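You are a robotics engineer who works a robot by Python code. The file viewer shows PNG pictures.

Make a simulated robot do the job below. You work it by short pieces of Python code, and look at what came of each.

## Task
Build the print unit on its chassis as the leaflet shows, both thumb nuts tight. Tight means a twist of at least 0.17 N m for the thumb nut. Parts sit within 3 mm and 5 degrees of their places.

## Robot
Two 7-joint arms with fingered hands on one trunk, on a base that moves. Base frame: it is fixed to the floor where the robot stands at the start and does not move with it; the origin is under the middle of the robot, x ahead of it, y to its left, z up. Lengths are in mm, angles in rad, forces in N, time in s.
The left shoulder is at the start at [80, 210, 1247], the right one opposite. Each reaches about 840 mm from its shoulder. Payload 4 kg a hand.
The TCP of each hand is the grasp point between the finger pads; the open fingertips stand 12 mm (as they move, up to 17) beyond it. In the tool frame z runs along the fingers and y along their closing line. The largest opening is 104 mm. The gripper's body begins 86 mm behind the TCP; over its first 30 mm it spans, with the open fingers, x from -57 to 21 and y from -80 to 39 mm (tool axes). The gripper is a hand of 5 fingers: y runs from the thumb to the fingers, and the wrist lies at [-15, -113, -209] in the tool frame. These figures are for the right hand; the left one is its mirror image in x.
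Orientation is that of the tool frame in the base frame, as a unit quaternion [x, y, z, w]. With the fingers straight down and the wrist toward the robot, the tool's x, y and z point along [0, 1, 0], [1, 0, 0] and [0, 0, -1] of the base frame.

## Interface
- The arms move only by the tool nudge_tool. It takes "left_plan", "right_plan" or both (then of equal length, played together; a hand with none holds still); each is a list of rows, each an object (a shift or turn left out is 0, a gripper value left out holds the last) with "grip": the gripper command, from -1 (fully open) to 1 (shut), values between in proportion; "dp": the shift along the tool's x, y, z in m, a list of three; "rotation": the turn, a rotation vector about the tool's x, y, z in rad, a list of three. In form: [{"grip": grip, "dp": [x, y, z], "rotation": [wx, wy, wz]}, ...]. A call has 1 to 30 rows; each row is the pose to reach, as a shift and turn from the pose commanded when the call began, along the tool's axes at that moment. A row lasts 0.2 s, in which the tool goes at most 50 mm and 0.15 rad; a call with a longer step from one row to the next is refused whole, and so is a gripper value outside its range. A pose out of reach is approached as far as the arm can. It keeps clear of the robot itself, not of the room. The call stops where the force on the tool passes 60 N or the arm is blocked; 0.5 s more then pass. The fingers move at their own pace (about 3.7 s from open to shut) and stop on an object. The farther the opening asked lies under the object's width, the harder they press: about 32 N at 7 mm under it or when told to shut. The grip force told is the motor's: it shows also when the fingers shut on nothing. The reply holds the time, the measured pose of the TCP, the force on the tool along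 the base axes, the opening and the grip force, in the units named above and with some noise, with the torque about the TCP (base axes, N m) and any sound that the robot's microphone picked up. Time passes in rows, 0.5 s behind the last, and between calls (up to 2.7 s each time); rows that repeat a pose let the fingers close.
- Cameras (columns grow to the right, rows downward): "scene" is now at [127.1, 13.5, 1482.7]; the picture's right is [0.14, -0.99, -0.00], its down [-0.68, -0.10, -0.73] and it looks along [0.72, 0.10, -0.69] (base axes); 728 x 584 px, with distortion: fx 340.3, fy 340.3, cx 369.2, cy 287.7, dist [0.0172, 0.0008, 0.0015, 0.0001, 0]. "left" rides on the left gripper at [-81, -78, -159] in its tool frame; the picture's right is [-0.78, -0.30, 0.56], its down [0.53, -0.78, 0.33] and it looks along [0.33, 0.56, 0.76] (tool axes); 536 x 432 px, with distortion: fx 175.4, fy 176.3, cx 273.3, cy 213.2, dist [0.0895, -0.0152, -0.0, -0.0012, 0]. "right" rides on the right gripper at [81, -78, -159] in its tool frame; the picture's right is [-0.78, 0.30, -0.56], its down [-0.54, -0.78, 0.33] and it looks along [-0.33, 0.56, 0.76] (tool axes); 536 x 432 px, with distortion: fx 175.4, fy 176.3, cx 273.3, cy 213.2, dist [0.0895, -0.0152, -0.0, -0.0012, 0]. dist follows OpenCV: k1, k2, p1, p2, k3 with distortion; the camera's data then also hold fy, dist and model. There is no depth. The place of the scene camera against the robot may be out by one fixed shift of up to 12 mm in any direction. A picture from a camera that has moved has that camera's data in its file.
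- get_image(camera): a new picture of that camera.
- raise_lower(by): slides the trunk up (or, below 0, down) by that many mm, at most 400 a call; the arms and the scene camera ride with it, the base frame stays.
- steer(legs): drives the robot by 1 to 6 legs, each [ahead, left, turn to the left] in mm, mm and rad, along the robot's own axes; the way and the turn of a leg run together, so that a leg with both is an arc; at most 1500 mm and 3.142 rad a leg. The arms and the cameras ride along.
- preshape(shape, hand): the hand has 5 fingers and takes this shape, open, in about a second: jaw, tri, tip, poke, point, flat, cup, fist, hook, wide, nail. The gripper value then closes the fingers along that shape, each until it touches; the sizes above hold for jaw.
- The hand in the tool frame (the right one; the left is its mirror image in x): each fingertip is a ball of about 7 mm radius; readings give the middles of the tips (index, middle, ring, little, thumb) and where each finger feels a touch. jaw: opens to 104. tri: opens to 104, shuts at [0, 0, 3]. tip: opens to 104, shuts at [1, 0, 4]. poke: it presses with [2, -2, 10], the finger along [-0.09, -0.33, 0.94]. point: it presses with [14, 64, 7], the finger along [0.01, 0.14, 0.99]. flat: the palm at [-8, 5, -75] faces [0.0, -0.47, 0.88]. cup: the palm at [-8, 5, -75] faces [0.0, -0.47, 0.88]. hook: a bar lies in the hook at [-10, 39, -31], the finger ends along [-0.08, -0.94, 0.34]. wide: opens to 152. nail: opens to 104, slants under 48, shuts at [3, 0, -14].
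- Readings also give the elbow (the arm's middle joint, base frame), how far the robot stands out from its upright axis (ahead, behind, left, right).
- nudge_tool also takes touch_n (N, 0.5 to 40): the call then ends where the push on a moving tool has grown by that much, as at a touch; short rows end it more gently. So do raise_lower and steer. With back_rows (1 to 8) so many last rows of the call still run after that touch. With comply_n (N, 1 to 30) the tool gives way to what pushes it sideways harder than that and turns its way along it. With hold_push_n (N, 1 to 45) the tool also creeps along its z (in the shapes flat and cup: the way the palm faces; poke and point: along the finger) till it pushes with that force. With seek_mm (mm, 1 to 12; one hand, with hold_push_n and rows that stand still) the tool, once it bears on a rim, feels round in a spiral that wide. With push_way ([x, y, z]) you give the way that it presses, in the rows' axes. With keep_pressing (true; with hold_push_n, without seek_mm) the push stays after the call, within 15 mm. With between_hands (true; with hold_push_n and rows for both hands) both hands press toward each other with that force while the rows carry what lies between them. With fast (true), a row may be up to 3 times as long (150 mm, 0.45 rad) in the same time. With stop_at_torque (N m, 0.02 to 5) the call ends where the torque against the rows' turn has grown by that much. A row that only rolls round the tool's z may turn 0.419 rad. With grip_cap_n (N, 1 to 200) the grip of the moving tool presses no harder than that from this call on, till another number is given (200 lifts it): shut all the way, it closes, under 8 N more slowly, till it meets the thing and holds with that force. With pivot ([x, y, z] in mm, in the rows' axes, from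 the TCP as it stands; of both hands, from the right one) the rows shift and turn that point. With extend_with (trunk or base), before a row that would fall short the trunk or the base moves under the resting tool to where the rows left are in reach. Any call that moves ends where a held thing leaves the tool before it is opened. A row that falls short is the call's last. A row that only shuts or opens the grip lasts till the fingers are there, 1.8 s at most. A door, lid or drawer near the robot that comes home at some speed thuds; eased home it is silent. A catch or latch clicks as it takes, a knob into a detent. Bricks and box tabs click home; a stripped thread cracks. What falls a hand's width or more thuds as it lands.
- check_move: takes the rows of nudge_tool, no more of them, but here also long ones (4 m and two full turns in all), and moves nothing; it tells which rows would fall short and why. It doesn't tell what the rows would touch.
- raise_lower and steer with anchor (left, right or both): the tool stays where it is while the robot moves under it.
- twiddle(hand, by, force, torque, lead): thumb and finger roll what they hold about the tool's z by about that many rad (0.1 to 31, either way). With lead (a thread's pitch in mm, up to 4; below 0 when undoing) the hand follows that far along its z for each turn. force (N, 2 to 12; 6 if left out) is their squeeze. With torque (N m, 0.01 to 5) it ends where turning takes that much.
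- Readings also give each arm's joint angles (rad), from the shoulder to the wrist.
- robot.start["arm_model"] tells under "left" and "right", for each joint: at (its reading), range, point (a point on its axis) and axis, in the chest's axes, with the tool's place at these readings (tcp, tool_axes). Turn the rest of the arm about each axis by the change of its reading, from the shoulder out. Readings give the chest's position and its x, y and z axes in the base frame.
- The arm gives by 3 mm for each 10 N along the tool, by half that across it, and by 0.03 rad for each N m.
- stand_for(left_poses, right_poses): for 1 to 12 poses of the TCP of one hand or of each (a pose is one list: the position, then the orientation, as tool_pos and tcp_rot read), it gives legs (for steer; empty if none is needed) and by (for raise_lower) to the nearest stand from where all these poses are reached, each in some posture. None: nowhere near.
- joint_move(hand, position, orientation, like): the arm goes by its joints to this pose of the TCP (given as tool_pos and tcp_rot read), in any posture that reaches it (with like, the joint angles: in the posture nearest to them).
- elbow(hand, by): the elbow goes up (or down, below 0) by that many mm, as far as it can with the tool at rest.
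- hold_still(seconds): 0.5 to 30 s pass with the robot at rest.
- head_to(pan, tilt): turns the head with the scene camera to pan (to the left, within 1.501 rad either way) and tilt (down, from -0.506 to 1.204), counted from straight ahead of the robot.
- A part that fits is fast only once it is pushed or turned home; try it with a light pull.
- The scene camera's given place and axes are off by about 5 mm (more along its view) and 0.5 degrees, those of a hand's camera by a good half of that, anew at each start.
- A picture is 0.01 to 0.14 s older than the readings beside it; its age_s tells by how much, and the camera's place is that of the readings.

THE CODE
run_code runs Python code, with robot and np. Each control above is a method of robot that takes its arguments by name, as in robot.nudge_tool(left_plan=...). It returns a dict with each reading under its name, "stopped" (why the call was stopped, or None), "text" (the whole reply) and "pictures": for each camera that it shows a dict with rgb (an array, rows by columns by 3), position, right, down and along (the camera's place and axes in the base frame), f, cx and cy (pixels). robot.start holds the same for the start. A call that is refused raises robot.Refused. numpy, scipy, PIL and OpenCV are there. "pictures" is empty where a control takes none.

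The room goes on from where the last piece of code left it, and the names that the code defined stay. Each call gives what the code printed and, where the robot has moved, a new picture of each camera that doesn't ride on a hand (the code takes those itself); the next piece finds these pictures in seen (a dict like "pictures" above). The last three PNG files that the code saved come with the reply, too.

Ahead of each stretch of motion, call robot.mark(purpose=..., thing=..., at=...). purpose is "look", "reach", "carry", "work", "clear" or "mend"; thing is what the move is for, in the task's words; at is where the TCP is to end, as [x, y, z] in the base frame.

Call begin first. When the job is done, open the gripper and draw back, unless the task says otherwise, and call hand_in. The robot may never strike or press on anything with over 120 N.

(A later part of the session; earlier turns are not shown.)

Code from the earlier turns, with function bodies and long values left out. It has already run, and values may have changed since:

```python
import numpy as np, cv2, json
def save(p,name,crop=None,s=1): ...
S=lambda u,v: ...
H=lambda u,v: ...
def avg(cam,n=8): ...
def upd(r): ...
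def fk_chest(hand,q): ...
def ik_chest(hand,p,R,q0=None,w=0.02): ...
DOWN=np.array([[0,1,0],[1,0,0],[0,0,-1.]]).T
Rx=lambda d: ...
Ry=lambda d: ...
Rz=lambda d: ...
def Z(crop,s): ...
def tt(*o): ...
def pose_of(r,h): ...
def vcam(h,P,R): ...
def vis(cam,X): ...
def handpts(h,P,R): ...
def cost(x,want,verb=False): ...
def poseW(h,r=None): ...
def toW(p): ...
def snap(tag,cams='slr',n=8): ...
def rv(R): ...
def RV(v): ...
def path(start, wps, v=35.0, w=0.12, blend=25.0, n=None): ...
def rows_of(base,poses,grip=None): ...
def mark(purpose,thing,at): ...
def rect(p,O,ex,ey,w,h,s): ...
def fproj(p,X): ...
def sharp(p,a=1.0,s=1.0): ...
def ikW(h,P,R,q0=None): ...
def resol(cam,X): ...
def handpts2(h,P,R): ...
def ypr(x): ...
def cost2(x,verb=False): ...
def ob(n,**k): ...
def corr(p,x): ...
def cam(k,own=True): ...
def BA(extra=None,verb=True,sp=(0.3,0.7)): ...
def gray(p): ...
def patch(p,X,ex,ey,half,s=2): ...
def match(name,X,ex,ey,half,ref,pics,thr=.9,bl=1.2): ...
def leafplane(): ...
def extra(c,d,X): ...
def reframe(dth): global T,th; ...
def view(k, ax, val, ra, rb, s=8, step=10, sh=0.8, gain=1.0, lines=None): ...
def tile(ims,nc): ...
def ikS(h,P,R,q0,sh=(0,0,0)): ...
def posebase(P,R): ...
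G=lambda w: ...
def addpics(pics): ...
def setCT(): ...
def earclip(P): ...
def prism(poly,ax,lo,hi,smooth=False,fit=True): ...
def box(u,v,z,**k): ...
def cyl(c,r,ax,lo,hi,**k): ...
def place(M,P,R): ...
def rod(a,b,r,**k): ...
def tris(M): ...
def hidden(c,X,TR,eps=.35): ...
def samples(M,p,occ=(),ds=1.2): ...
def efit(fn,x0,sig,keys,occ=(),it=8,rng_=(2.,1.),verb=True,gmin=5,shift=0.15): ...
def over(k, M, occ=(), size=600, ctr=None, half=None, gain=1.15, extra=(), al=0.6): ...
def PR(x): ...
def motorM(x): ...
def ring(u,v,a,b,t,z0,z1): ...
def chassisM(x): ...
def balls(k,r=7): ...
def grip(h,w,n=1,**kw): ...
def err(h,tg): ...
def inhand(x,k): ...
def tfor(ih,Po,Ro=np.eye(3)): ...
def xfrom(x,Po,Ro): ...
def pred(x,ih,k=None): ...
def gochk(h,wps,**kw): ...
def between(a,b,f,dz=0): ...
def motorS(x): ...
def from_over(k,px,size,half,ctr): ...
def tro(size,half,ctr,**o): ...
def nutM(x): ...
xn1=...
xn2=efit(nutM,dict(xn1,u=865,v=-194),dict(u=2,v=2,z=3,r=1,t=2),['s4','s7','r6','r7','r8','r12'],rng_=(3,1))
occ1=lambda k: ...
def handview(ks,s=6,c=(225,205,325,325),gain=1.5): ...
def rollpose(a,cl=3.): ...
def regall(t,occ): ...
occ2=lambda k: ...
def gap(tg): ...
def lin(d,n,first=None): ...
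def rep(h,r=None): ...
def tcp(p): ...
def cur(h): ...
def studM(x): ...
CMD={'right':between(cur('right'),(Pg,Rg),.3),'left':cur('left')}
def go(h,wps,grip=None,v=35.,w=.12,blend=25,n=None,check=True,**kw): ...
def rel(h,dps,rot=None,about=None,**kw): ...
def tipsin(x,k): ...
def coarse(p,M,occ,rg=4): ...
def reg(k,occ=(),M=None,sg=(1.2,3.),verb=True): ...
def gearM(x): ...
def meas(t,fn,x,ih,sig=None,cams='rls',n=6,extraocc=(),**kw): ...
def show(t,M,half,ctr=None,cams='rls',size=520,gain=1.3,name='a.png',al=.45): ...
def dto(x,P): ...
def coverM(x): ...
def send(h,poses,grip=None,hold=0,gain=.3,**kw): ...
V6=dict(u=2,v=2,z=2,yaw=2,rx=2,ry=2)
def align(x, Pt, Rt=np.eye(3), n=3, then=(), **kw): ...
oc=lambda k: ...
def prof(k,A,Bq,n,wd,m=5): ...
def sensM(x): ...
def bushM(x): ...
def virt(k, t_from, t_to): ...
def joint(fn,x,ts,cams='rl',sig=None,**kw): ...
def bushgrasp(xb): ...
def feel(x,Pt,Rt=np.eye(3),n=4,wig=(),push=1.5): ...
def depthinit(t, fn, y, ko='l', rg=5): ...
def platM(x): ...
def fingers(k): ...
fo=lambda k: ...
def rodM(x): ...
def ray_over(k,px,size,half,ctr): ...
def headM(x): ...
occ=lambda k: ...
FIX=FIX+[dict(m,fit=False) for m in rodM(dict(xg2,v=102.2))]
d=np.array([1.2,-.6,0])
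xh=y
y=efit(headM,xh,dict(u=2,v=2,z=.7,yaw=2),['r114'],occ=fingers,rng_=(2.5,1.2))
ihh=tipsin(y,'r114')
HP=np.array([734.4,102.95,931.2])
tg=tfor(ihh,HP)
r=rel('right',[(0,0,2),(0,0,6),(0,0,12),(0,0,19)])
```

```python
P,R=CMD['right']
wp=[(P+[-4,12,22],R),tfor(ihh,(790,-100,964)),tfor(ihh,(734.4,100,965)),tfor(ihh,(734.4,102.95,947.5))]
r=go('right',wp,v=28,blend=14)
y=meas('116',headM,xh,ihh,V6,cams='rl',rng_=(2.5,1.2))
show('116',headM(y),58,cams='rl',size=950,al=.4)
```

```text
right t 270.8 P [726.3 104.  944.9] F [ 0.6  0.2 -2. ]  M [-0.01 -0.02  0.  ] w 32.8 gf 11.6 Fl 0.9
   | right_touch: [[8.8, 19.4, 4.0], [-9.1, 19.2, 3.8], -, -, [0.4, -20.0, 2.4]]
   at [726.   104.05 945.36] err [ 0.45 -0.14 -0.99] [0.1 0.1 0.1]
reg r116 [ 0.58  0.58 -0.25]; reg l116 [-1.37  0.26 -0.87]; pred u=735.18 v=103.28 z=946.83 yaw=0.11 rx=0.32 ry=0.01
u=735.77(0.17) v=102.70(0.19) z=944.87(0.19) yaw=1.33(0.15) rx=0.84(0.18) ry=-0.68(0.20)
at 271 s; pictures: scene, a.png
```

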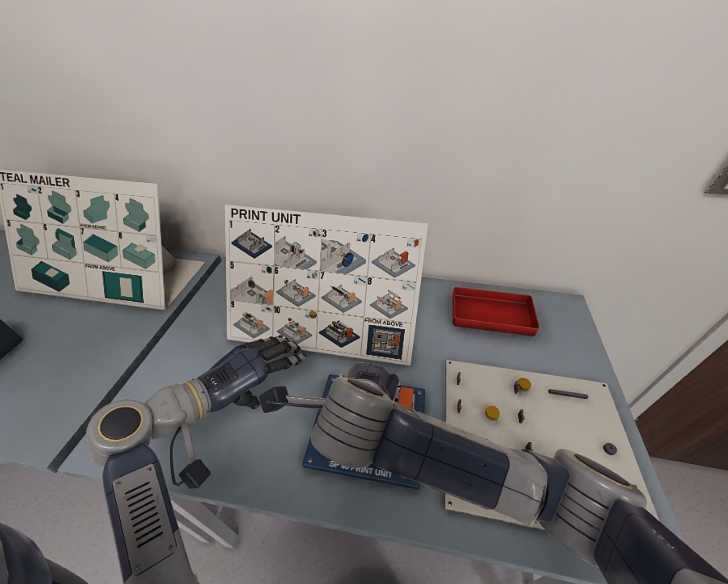

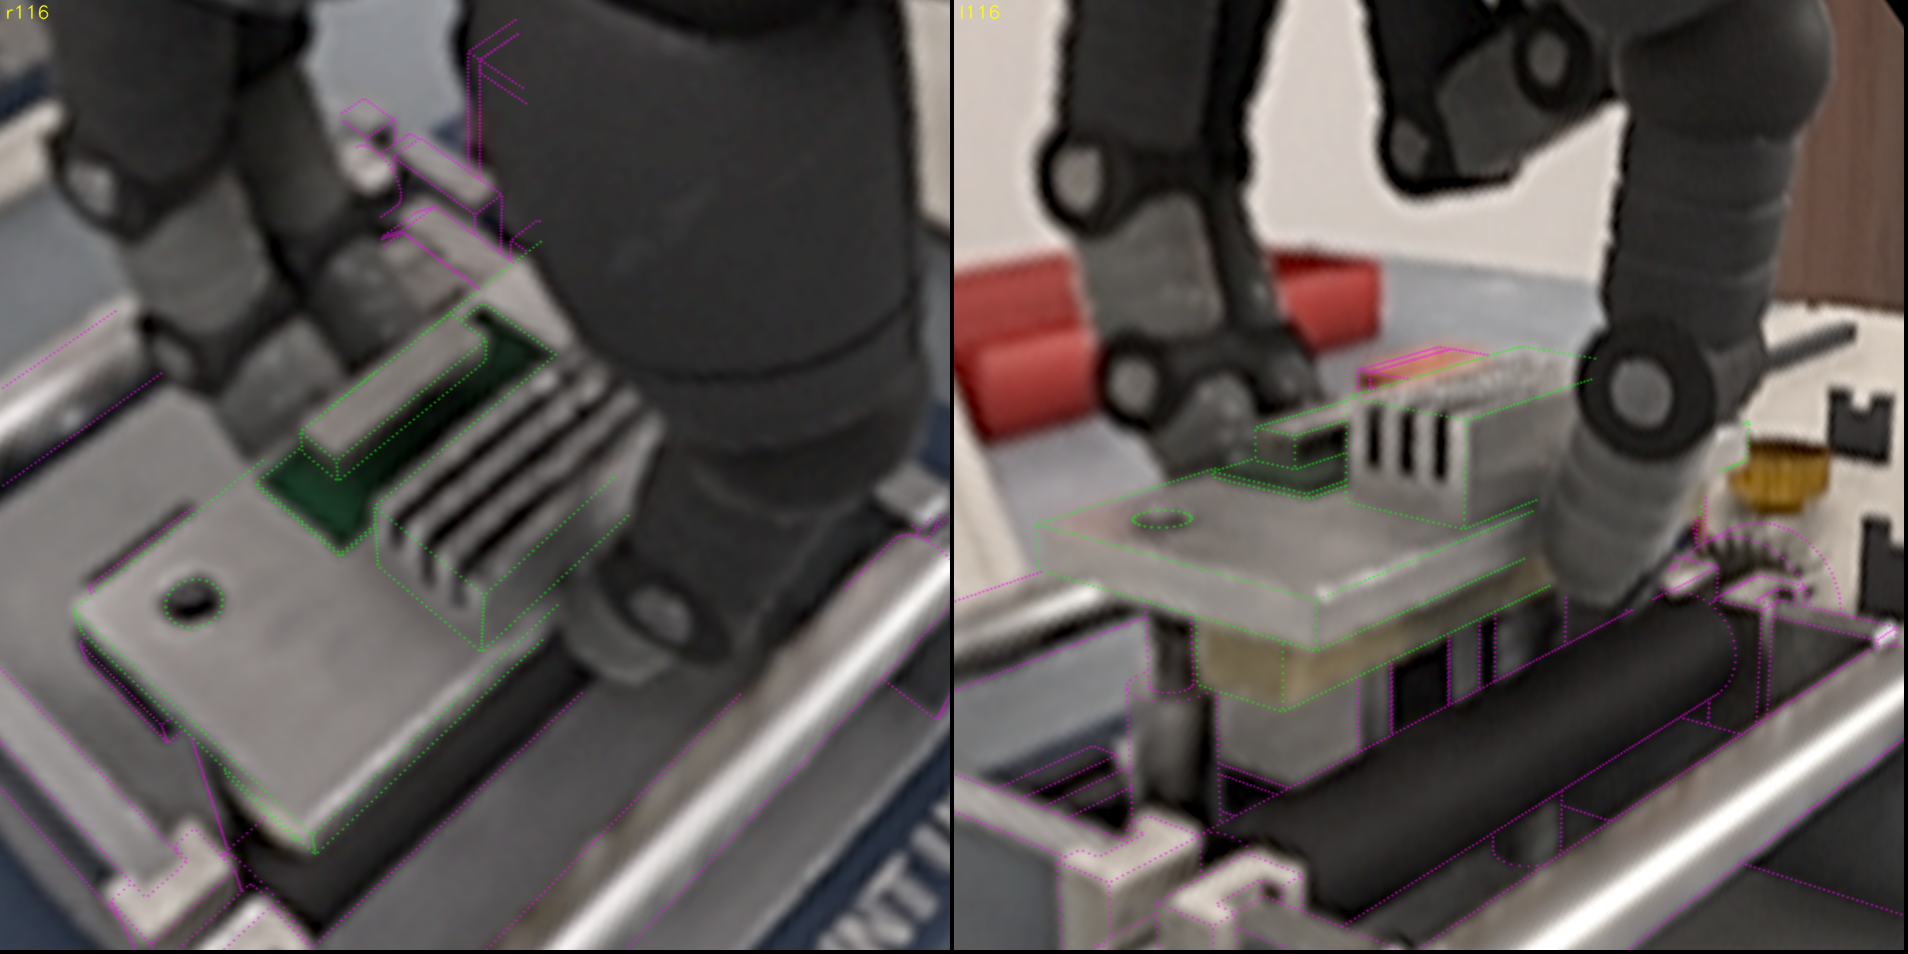

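```python
y=efit(headM,y,V6,['r116','l116'],occ=oc,rng_=(1.2,.8));ihh=tipsin(y,'r116')
r=align(y,(734.55,102.95,943.6),n=3)
y=meas('117',headM,xh,ihh,V6,cams='rl',rng_=(1.8,.9))
show('117',headM(y),58,cams='rl',size=950,al=.4)
```

```text
u=735.82(0.16) v=102.62(0.19) z=944.82(0.19) yaw=1.35(0.14) rx=0.76(0.18) ry=-0.66(0.20)
tips in part [13.4 10.9 -2.8] [-35.7   2.2  -1.5] mid [-11.1   6.5  -2.2]
right t 271.7 P [724.5 105.  942.9] F [ 0.5 -0.9 -1. ]  M [-0.04 -0.01  0.  ] w 32.8 gf 12.4 Fl 1.1
   | right_touch: [[8.7, 17.8, 3.6], [-9.9, 18.4, 3.5], -, -, [0.1, -20.2, 3.0]]
   at [724.67 105.36 942.86] err [ 0.19  0.65 -2.06] [-0.2 -0.1  0. ]
reg r117 [ 0.65 -0.69 -0.67]; reg l117 [-1.45  0.26 -0.81]; pred u=735.02 v=102.80 z=941.36 yaw=-0.06 rx=-0.28 ry=-0.06
u=734.30(0.17) v=103.52(0.18) z=943.08(0.19) yaw=-0.07(0.15) rx=-0.07(0.17) ry=0.01(0.20)
at 272 s; pictures: scene, a.png
```

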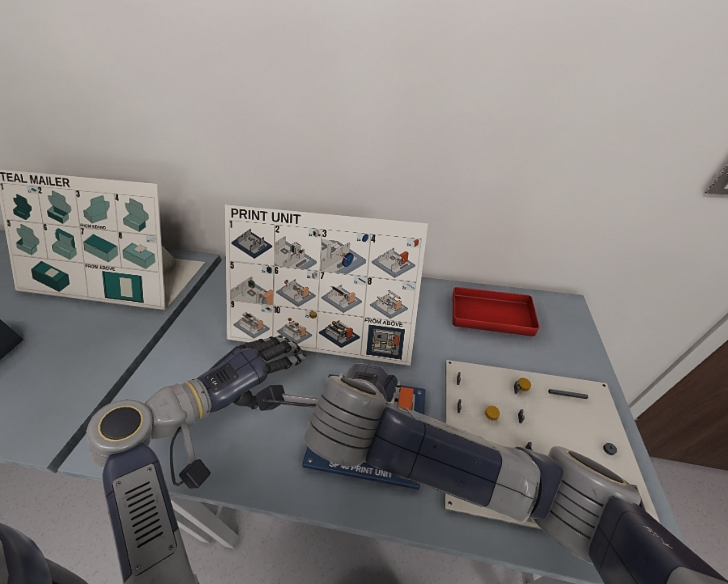

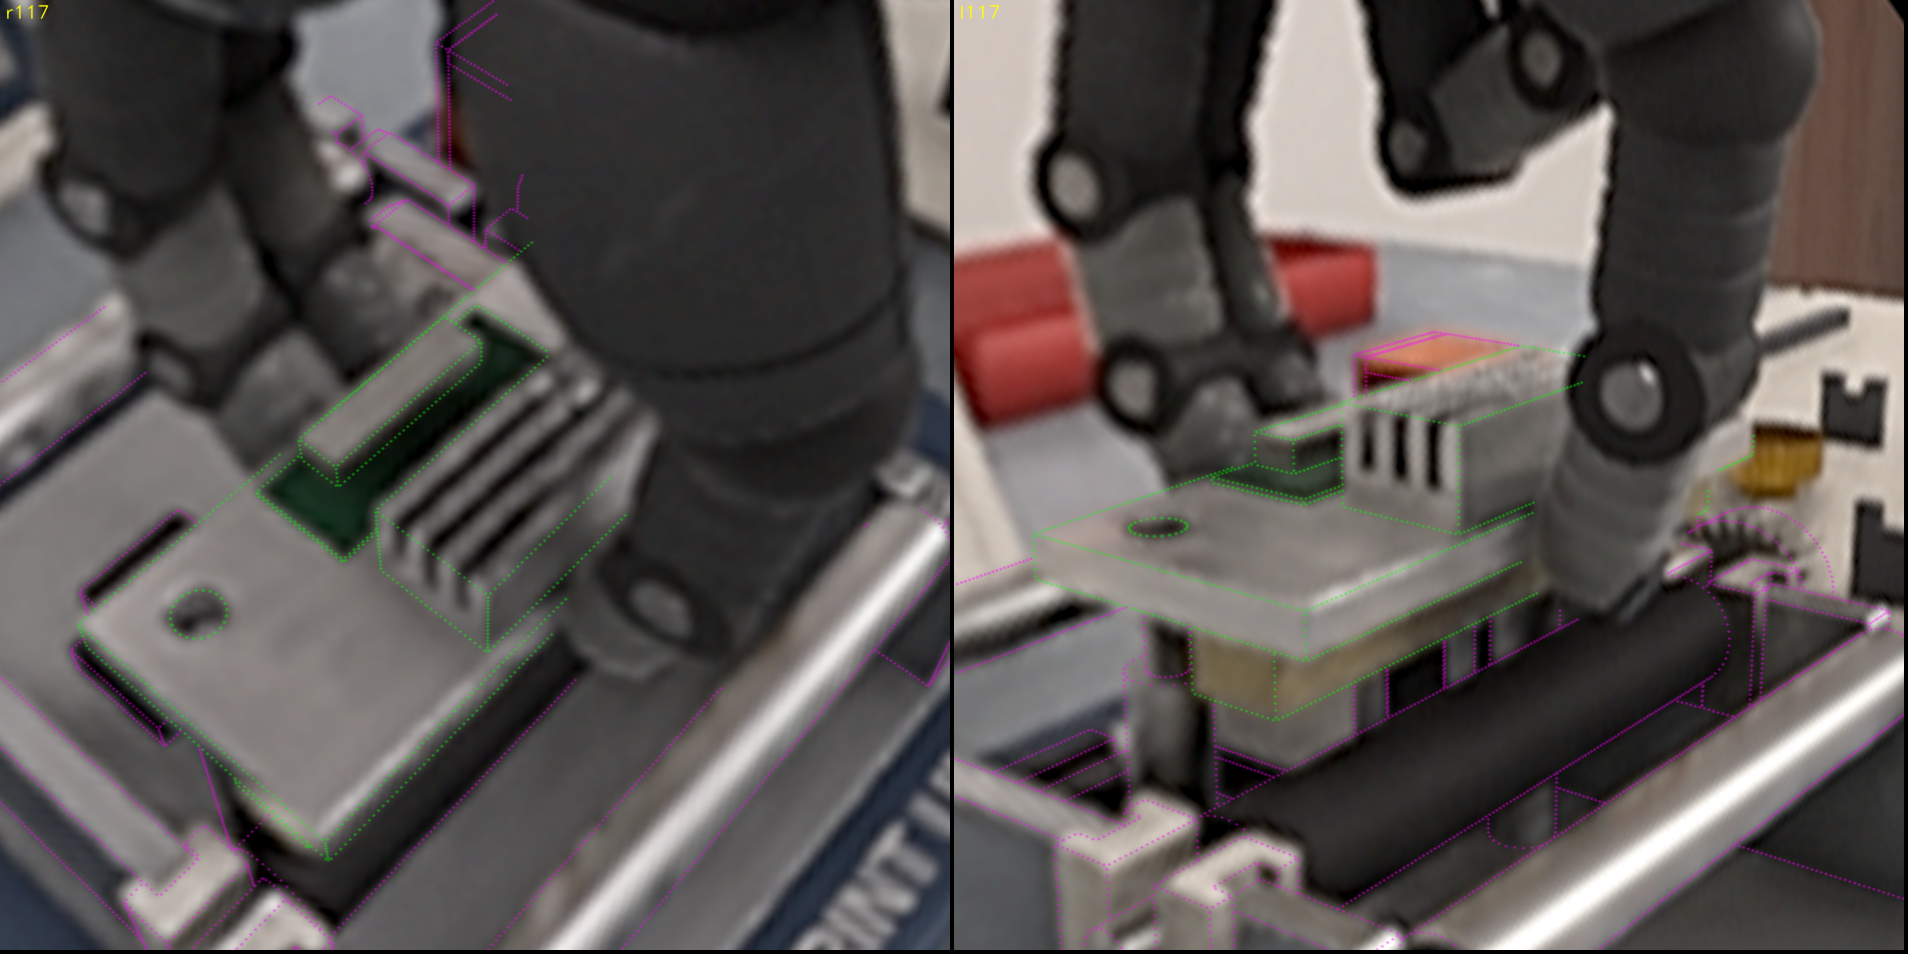

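```python
ihh=tipsin(y,'r117')
r=rel('right',[(0,-.3,-.8),(0,-.4,-1.8),(0,-.4,-3),(0,-.4,-4.2)],touch_n=1.8)
y=meas('118',headM,xh,ihh,V6,cams='rl',rng_=(1.8,.9))
show('118',headM(y),58,cams='rl',size=950,al=.4)
```

```text
tips in part [14.1 10.1 -4.5] [-34.9   1.5  -3.3] mid [-10.4   5.8  -3.9]
right t 272.9 P [724.8 103.4 940.7] F [-1.4  0.6 -0.9]  M [ 0.04 -0.01  0.  ] w 32.9 gf 11.7 Fl 1.1
   | right_touch: [[9.1, 18.1, 3.6], [-9.0, 18.9, 4.1], -, -, [0.5, -20.2, 2.1]]
   at [724.59 103.48 940.02] err [ 0.06 -1.03 -0.08] [-0.1 -0.1  0.1]
reg r118 [ 1.03 -0.57  0.11]; reg l118 [-1.43  0.21 -0.86]; pred u=734.18 v=101.51 z=940.35 yaw=0.04 rx=-0.01 ry=0.05
u=733.67(0.17) v=102.23(0.18) z=940.83(0.19) yaw=-0.44(0.16) rx=-0.32(0.18) ry=0.05(0.19)
at 273 s; pictures: scene, a.png
```

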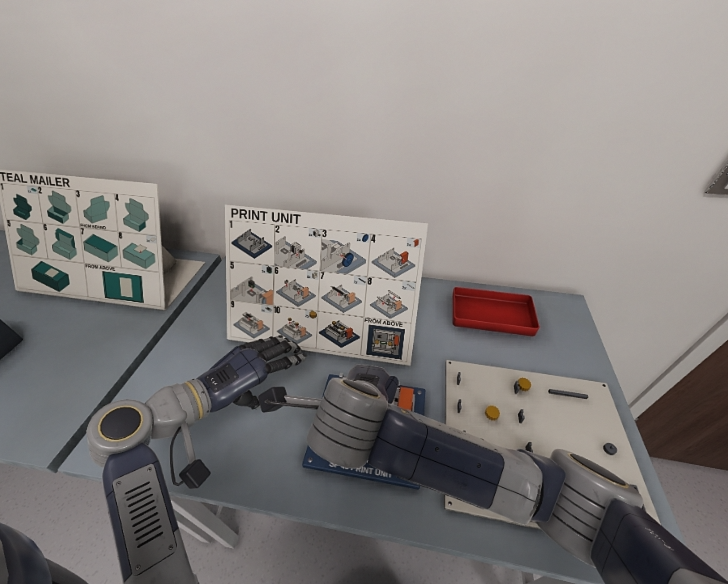

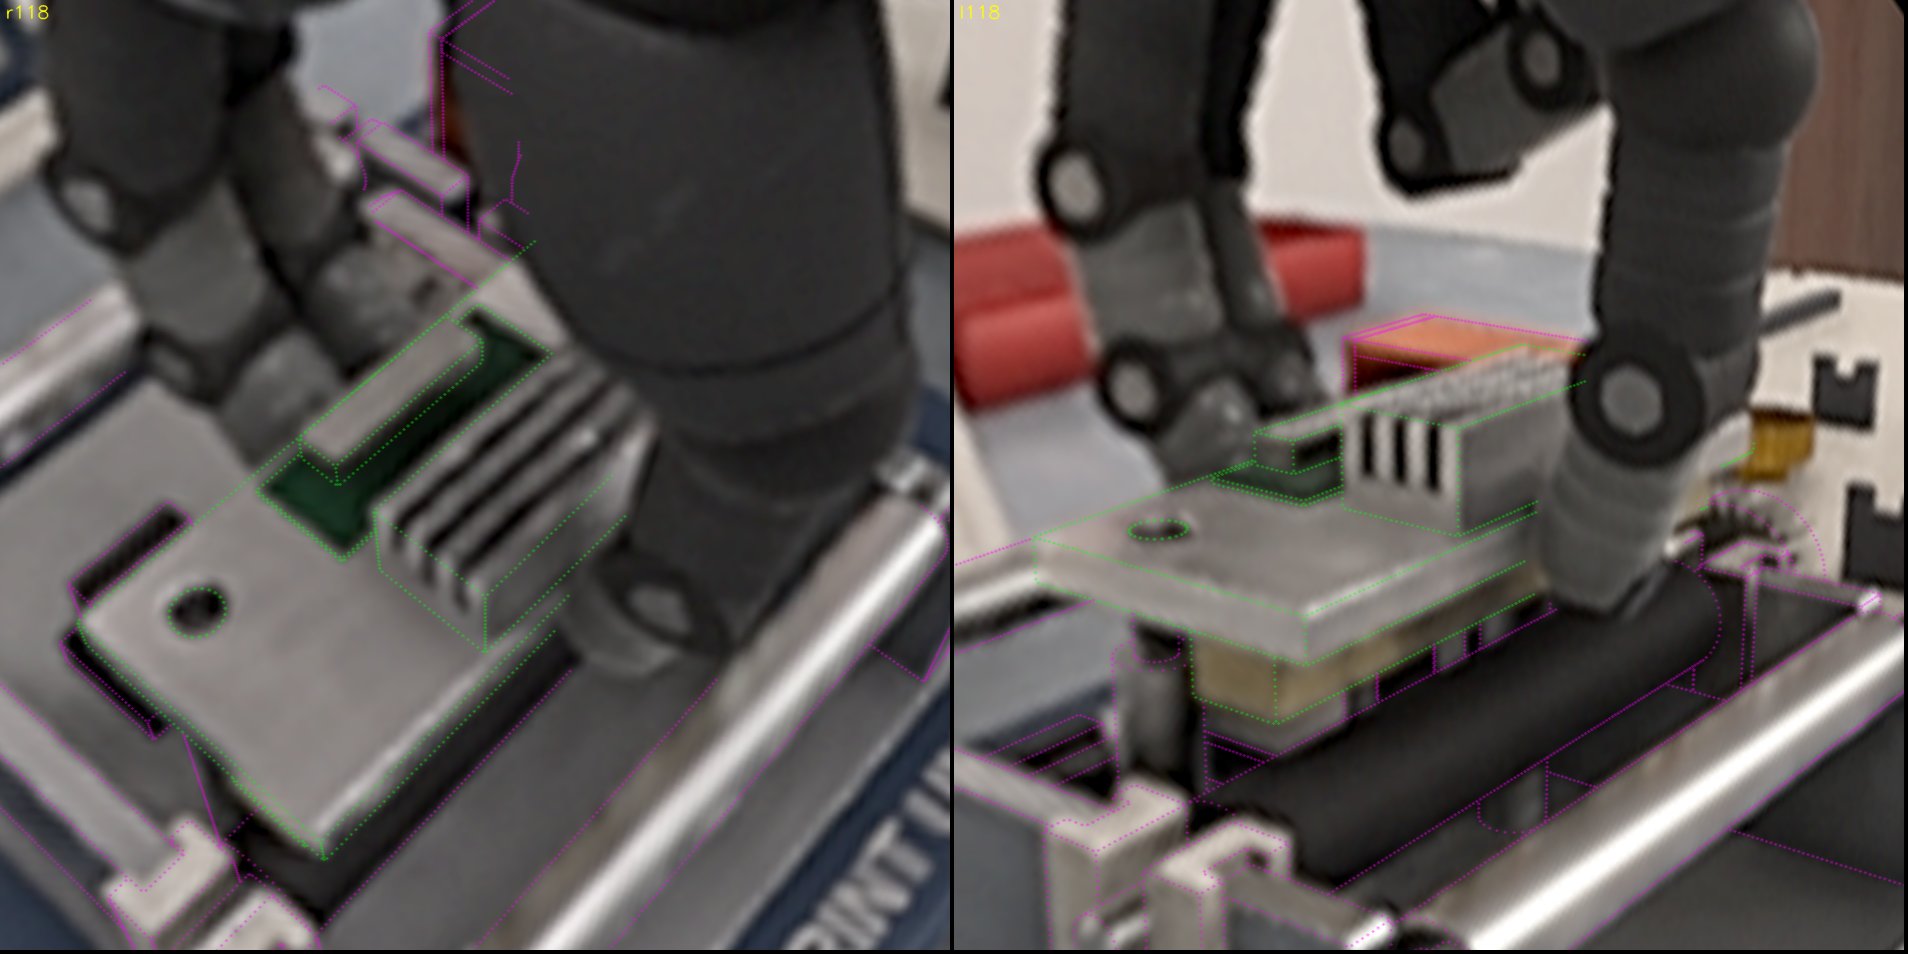

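```python
r=rel('right',[(.2,.3,-z) for z in (1.2,3,5,7,8.5,9.5,10.3,11,11.7)],touch_n=3.5)
y=meas('119',headM,xh,ihh,V6,cams='rl',rng_=(1.8,.9))
show('119',headM(y),58,cams='rl',size=950,al=.4)
```

```text
right t 275.1 P [724.3 103.1 930.1] F [1.6 0.  0.5]  M [-0.02 -0.02  0.02] w 33.1 gf 11.8 Fl 0.6
   | right_touch: [[9.4, 19.3, 4.6], [-9.2, 19.0, 3.9], -, -, [1.7, -19.8, 3.0]]
   | stopped in row 9 (right hand): the force on the tool changed by as much as was asked; the commanded pose now lies on the row's line, as far along as the tool got
   at [724.13 104.15 930.79] err [-0.62 -0.35  2.41] [-0.  -0.1  0.2]
reg r119 [ 1.17 -1.35 -0.56]; reg l119 [-1.38  0.17 -0.84]; pred u=733.85 v=102.35 z=931.82 yaw=0.11 rx=-0.06 ry=-0.03
u=733.39(0.16) v=102.88(0.18) z=932.62(0.19) yaw=-1.14(0.14) rx=-0.89(0.17) ry=-0.76(0.19)
at 275 s; pictures: scene, a.png
```

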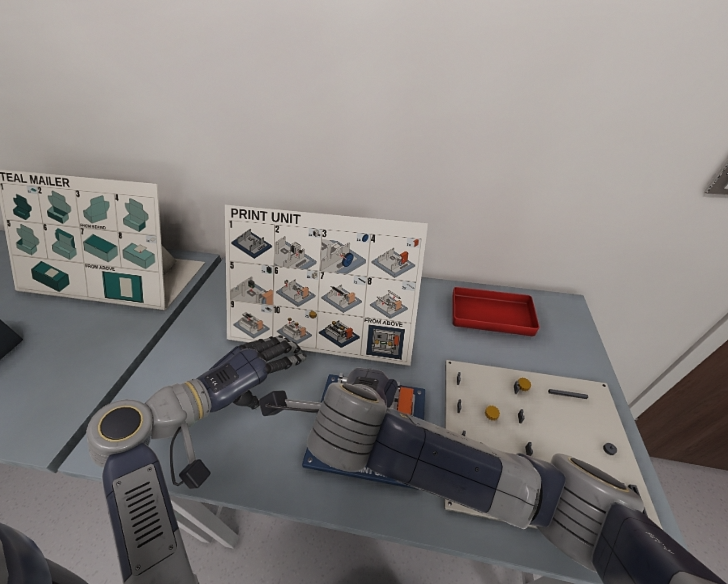

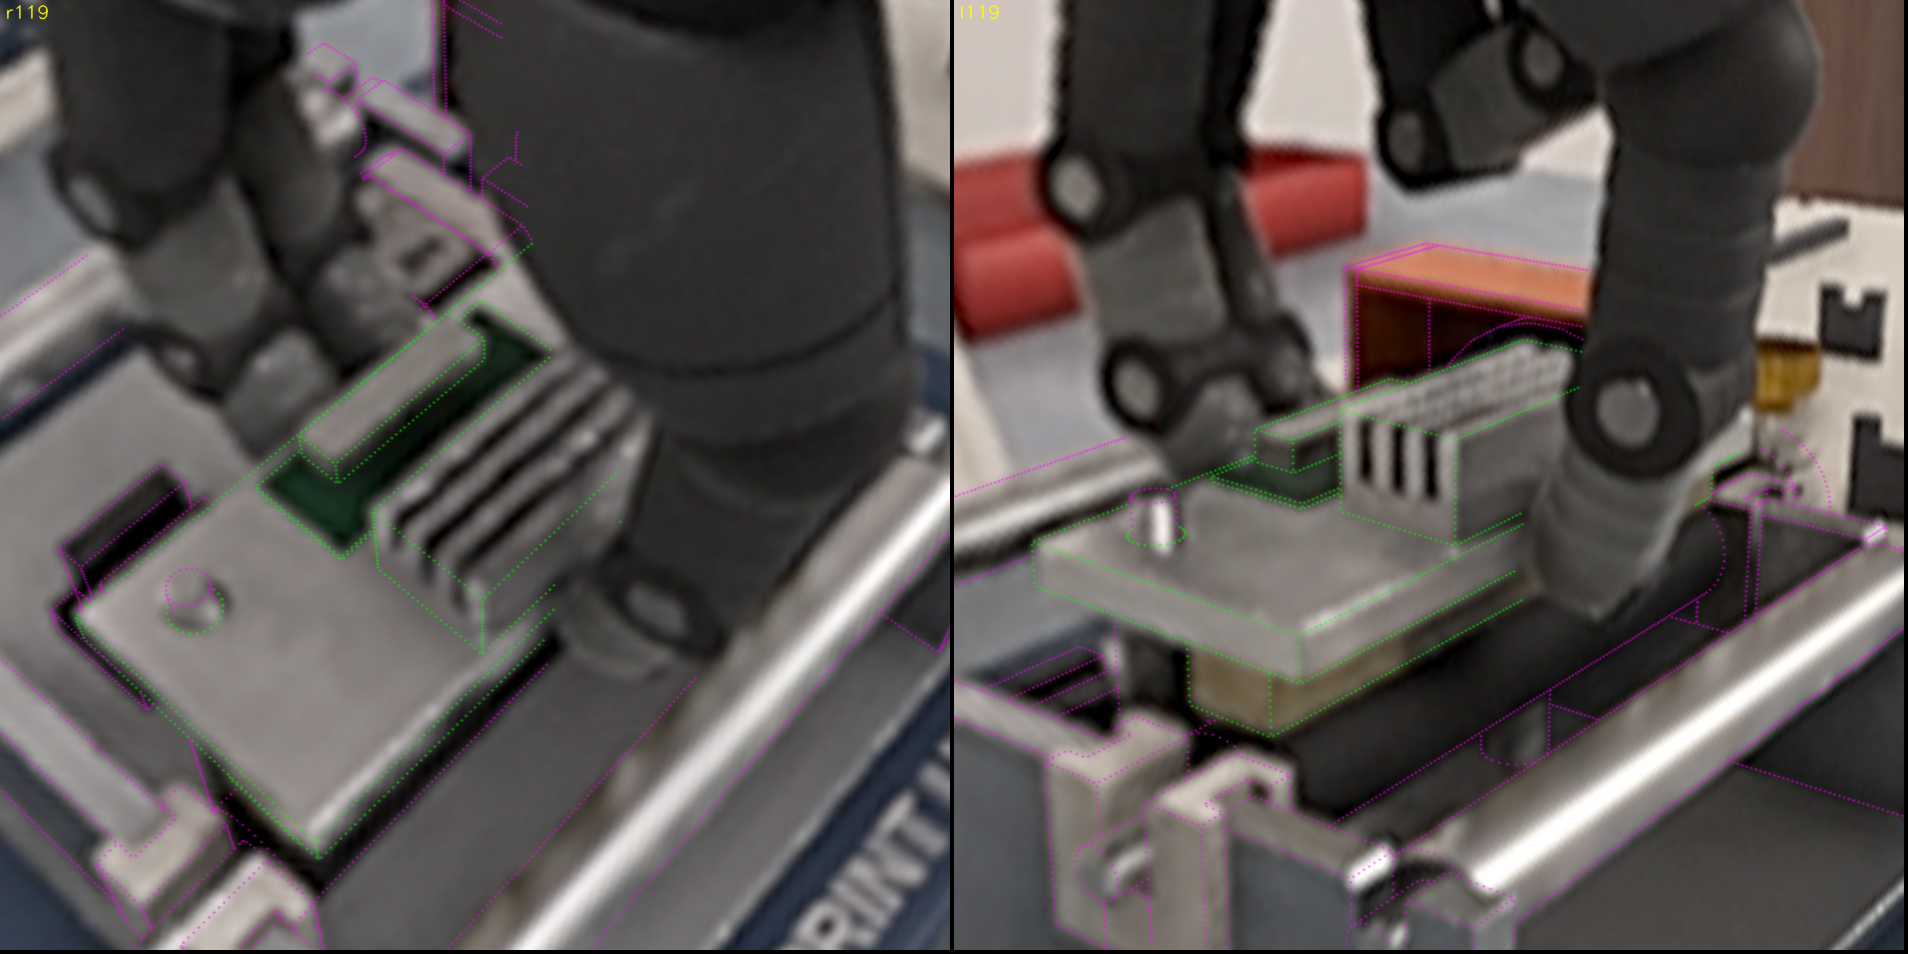

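```python
mark('work','print head',CMD['right'][0]+[.6,0,-1])
r=rel('right',[(.4,0,-.3),(.7,0,-.6)],hold=3,hold_push_n=5)
y=meas('120',headM,xh,ihh,V6,cams='rl',rng_=(1.8,.9))
show('120',headM(y),58,cams='rl',size=950,al=.4)
```

```text
right t 276.3 P [724.2 103.4 931.6] F [-0.2 -0.9  4.3] mean [-0.1 -0.1  4.7] M [ 0.04 -0.02  0.03] w 33.1 gf 11.9 Fl 0.7
   | right_touch: [[8.9, 18.1, 4.1], [-8.6, 18.8, 4.3], -, -, [-0.4, -21.1, 2.9]]
   at [724.15 103.54 931.49] err [-0.68 -0.62  1.3 ] [ 0.1 -0.1  0.1]
reg r120 [ 1.39  0.32 -1.31]; reg l120 [-1.39  0.23 -0.74]; pred u=734.26 v=102.57 z=930.97 yaw=0.11 rx=0.08 ry=-0.13
u=733.51(0.18) v=102.99(0.18) z=932.60(0.20) yaw=-0.89(0.18) rx=-1.04(0.18) ry=-1.15(0.20)
at 276 s; pictures: scene, a.png
```

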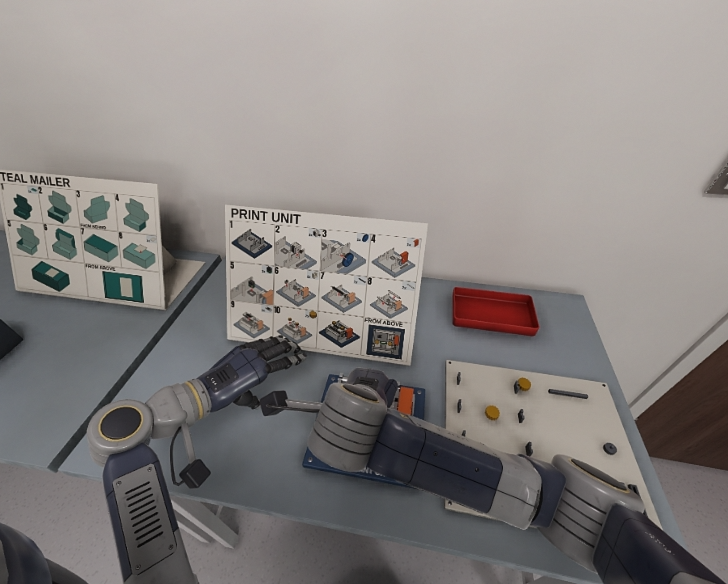

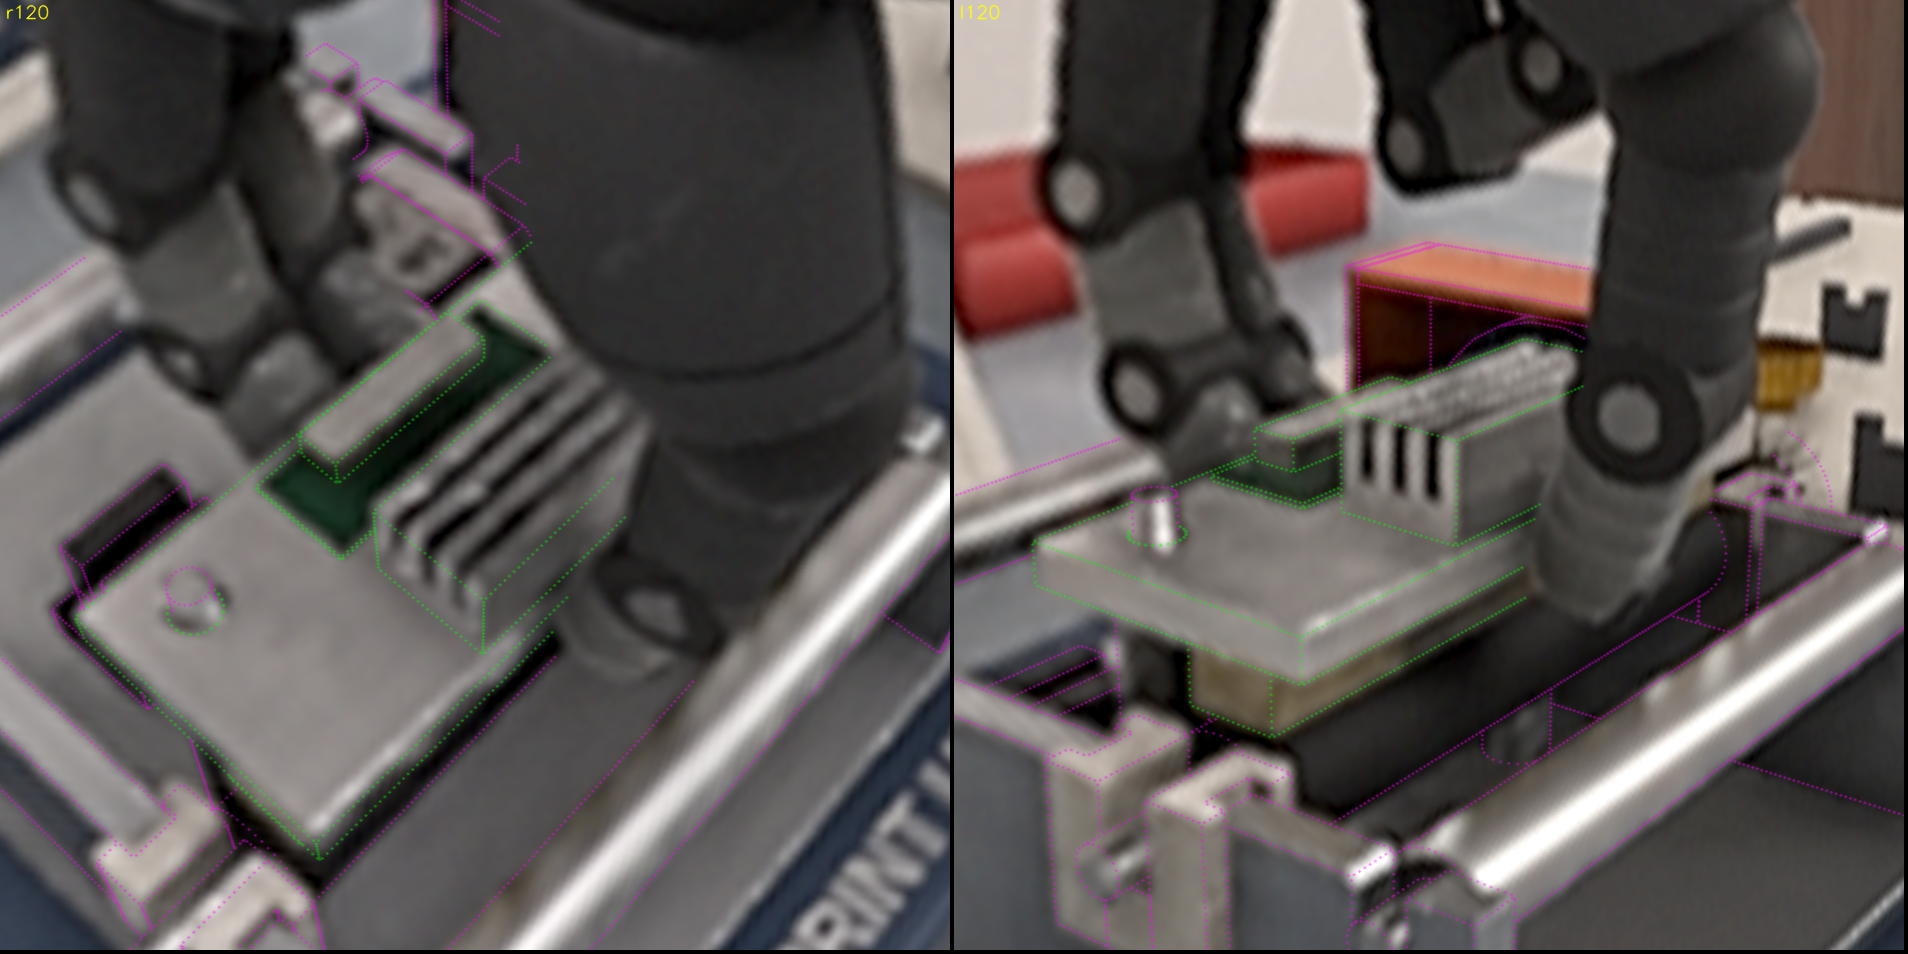

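```python
P,R=CMD['right']
end=(np.array([742,40,985.]),Rz(6)@DOWN)
mark('clear','print head',end[0])
r=grip('right',46,1)
r=go('right',[(P+[0,0,42],R),end],v=28,blend=12)
snap('121','rls',6)
xH=dict(y,u=734.2,v=102.95,z=932.2,yaw=0,rx=0,ry=0)
regall('121',lambda k:fingers(k)+headM(xH))
xH=efit(headM,xH,V6,['r121','l121','s121'],occ=oc,rng_=(1.8,.9))
show('121',headM(xH),58,cams='rls',size=660,al=.35)
```

```text
right t 278.3 P [724.3 103.3 931.5] F [0.7 0.3 0. ] mean [-0.  -0.2  0.3] M [ 0.01 -0.   -0.06] w 46.0 gf 0.1 Fl 0.5
   tips [8.9, 29.3, 4.2] [-0.8, -31.2, 3.1]
right t 280.0 P [741.4  39.5 982.8] F [-0.1  0.6  1. ]  M [ 0.01  0.01 -0.01] w 46.0 gf 0.0 Fl 0.9
   at [741.43  39.02 983.13] err [-0.57 -0.98 -1.87] [-0.2  0.2 -0.1]
reg r121 [ 0.73  1.26 -1.6 ]; reg l121 [-1.52  0.46 -0.61]; reg s121 [ 0.19 -0.28 -0.16]; u=733.79(0.11) v=103.04(0.12) z=932.01(0.16) yaw=-0.48(0.10) rx=-0.39(0.11) ry=-2.62(0.16)
at 280 s; pictures: scene, a.png
```

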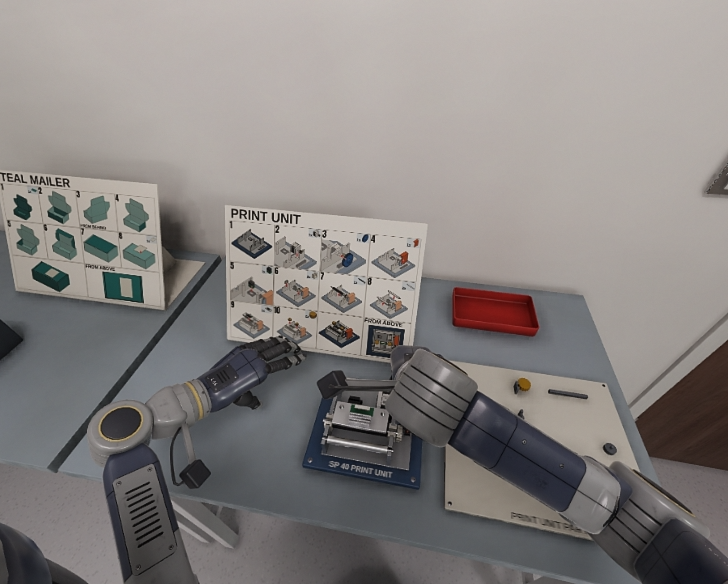

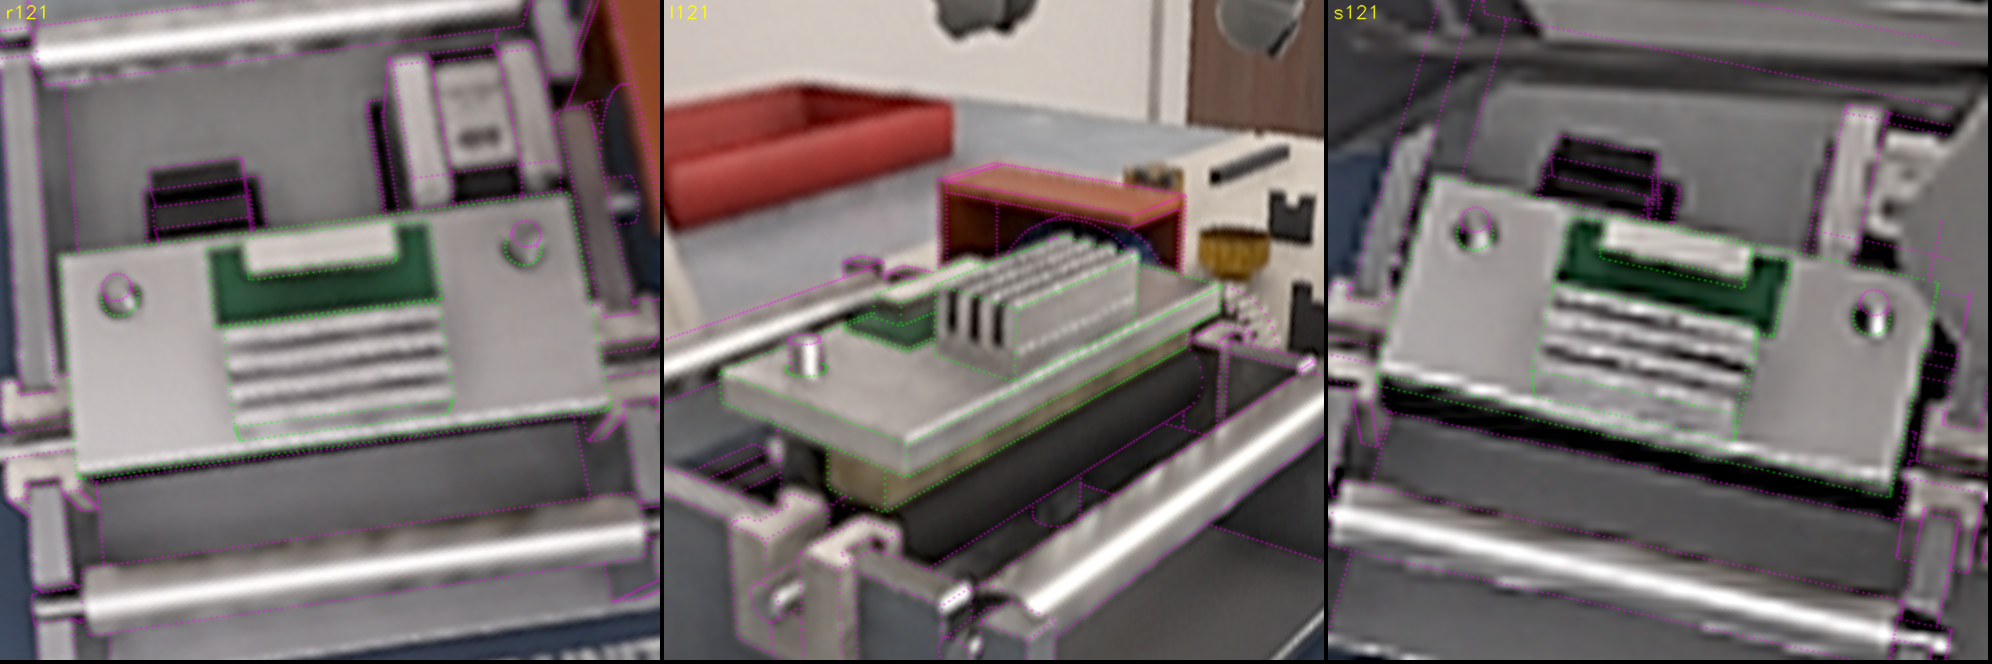

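```python
FIX0=list(FIX);FIX=FIX0+[dict(m,fit=False) for m in headM(xH)]
xn1=dict(xn1,r2=6.5,H=15,yaw=0,rx=0,ry=0);xn2=dict(xn2,r2=6.5,H=15,yaw=0,rx=0,ry=0)
Rn=Rz(15)@DOWN
tn=np.array([796.8,-130.8,879.3])-Rn@np.array([0,-.5,3.3]);print(tn)
mark('reach','thumb nut',tn)
r=upd(robot.preshape(shape='tip',hand='right'))
r=go('right',[(np.array([770,-60,975.]),Rz(11)@DOWN),(tn+[0,2,48],Rn),(tn+[0,0,19],Rn)],grip=G(33),v=30,blend=22,grip_cap_n=12);print(r['right_fingertips'])
snap('122','rsl',6)
y=efit(nutM,xn1,dict(u=2,v=2,z=.3),['r122'],occ=fingers,rng_=(2.5,1.2))
save(tile([over(k,nutM(y),occ=fo,size=640,half=40,gain=1.3,al=.45) for k in ['r122','s122','l122']],3),'a.png')
tipsin(y,'r122');
```

```text
[ 797.283 -130.671  882.6  ]
right t 283.3 P [ 796.8 -130.1  898. ] F [ 1.1 -1.1 -0.6]  M [-0.02 -0.02 -0.05] w 35.4 gf 0.0 Fl 0.7
   at [ 796.33 -130.11  897.88] err [-0.95  0.56 -3.72] [ 0.1  0.2 -0. ]
[[-0.1, 23.9, 4.4], [-8.9, -3.7, -46.9], [-25.5, -6.8, -56.0], [-36.9, -7.8, -62.3], [0.9, -24.7, 4.1]]
u=796.05(0.30) v=-130.70(0.26) z=883.27(0.29)
tips in part [22.9  6.7 10. ] [-24.3  -4.9  10.4] mid [-0.7  0.9 10.2]
at 283 s; pictures: scene, a.png
```

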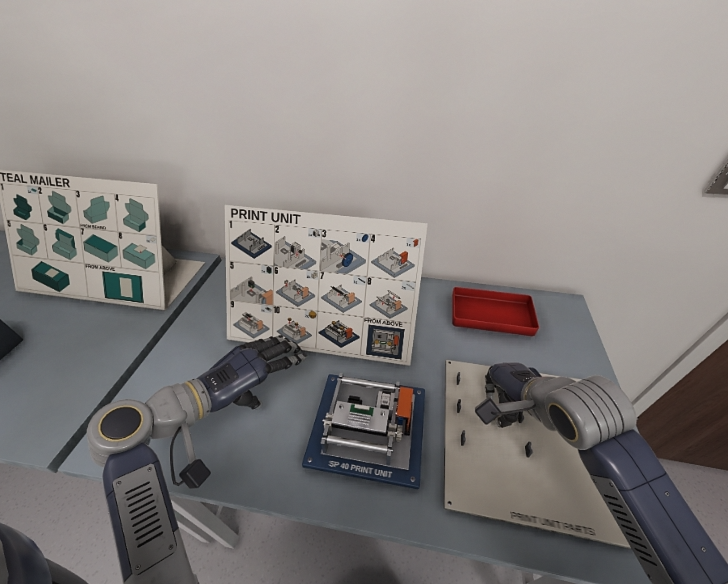

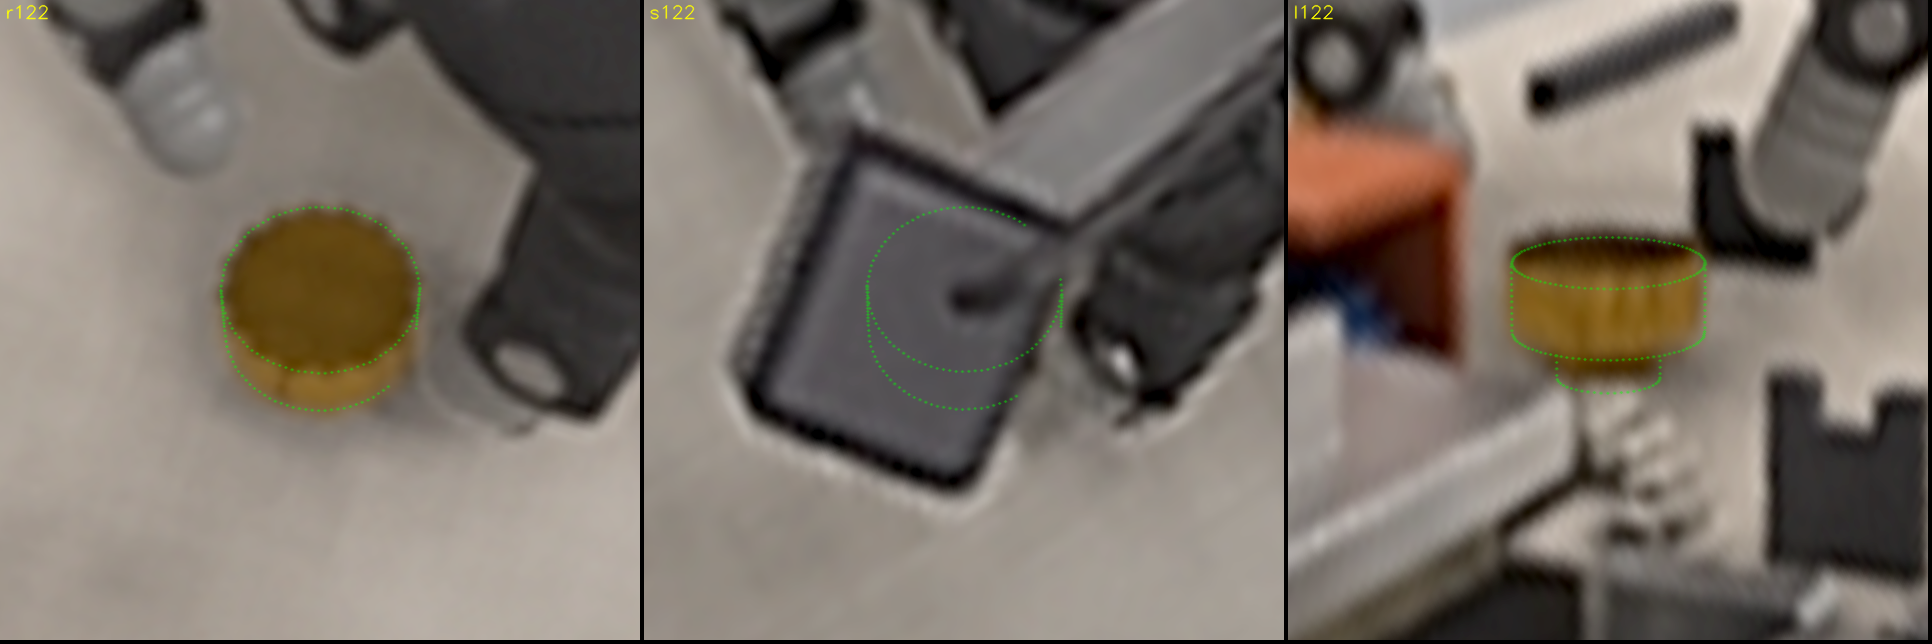

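```python
xn1=y;print(CMD['right'][0])
d=np.array([.3,-.7,0])
r=rel('right',[d*.7+[0,0,-4],d+[0,0,-9],d+[0,0,-13],d+[0,0,-15.5]]);print(r['right_fingertips'])
snap('123','rl',6)
y=efit(nutM,xn1,dict(u=2,v=2,z=.3,t=1),['r123'],occ=fingers,rng_=(2.5,1.2))
save(tile([over(k,nutM(y),occ=fo,extra=balls(k),size=700,half=35,gain=1.3,al=.45) for k in ['r123','l123']],2),'a.png')
tipsin(y,'r123');
```

```text
[ 796.998 -130.504  900.484]
right t 284.5 P [ 797.3 -131.   884.5] F [ 0.5 -0.8  0.1]  M [ 0.01  0.01 -0.01] w 35.4 gf 0.0 Fl 1.1
   at [ 797.03 -130.69  883.97] err [-0.27  0.52 -1.02] [ 0.   0.1 -0.2]
[[-0.1, 23.9, 4.4], [-8.9, -3.7, -46.9], [-25.5, -6.8, -56.0], [-36.9, -7.8, -62.3], [0.9, -24.7, 4.1]]
u=797.17(0.31) v=-131.37(0.25) z=883.20(0.29) t=9.23(0.58)
tips in part [22.7  7.1 -4.2] [-24.6  -4.4  -3.8] mid [-1.   1.3 -4. ]
at 284 s; pictures: scene, a.png
```

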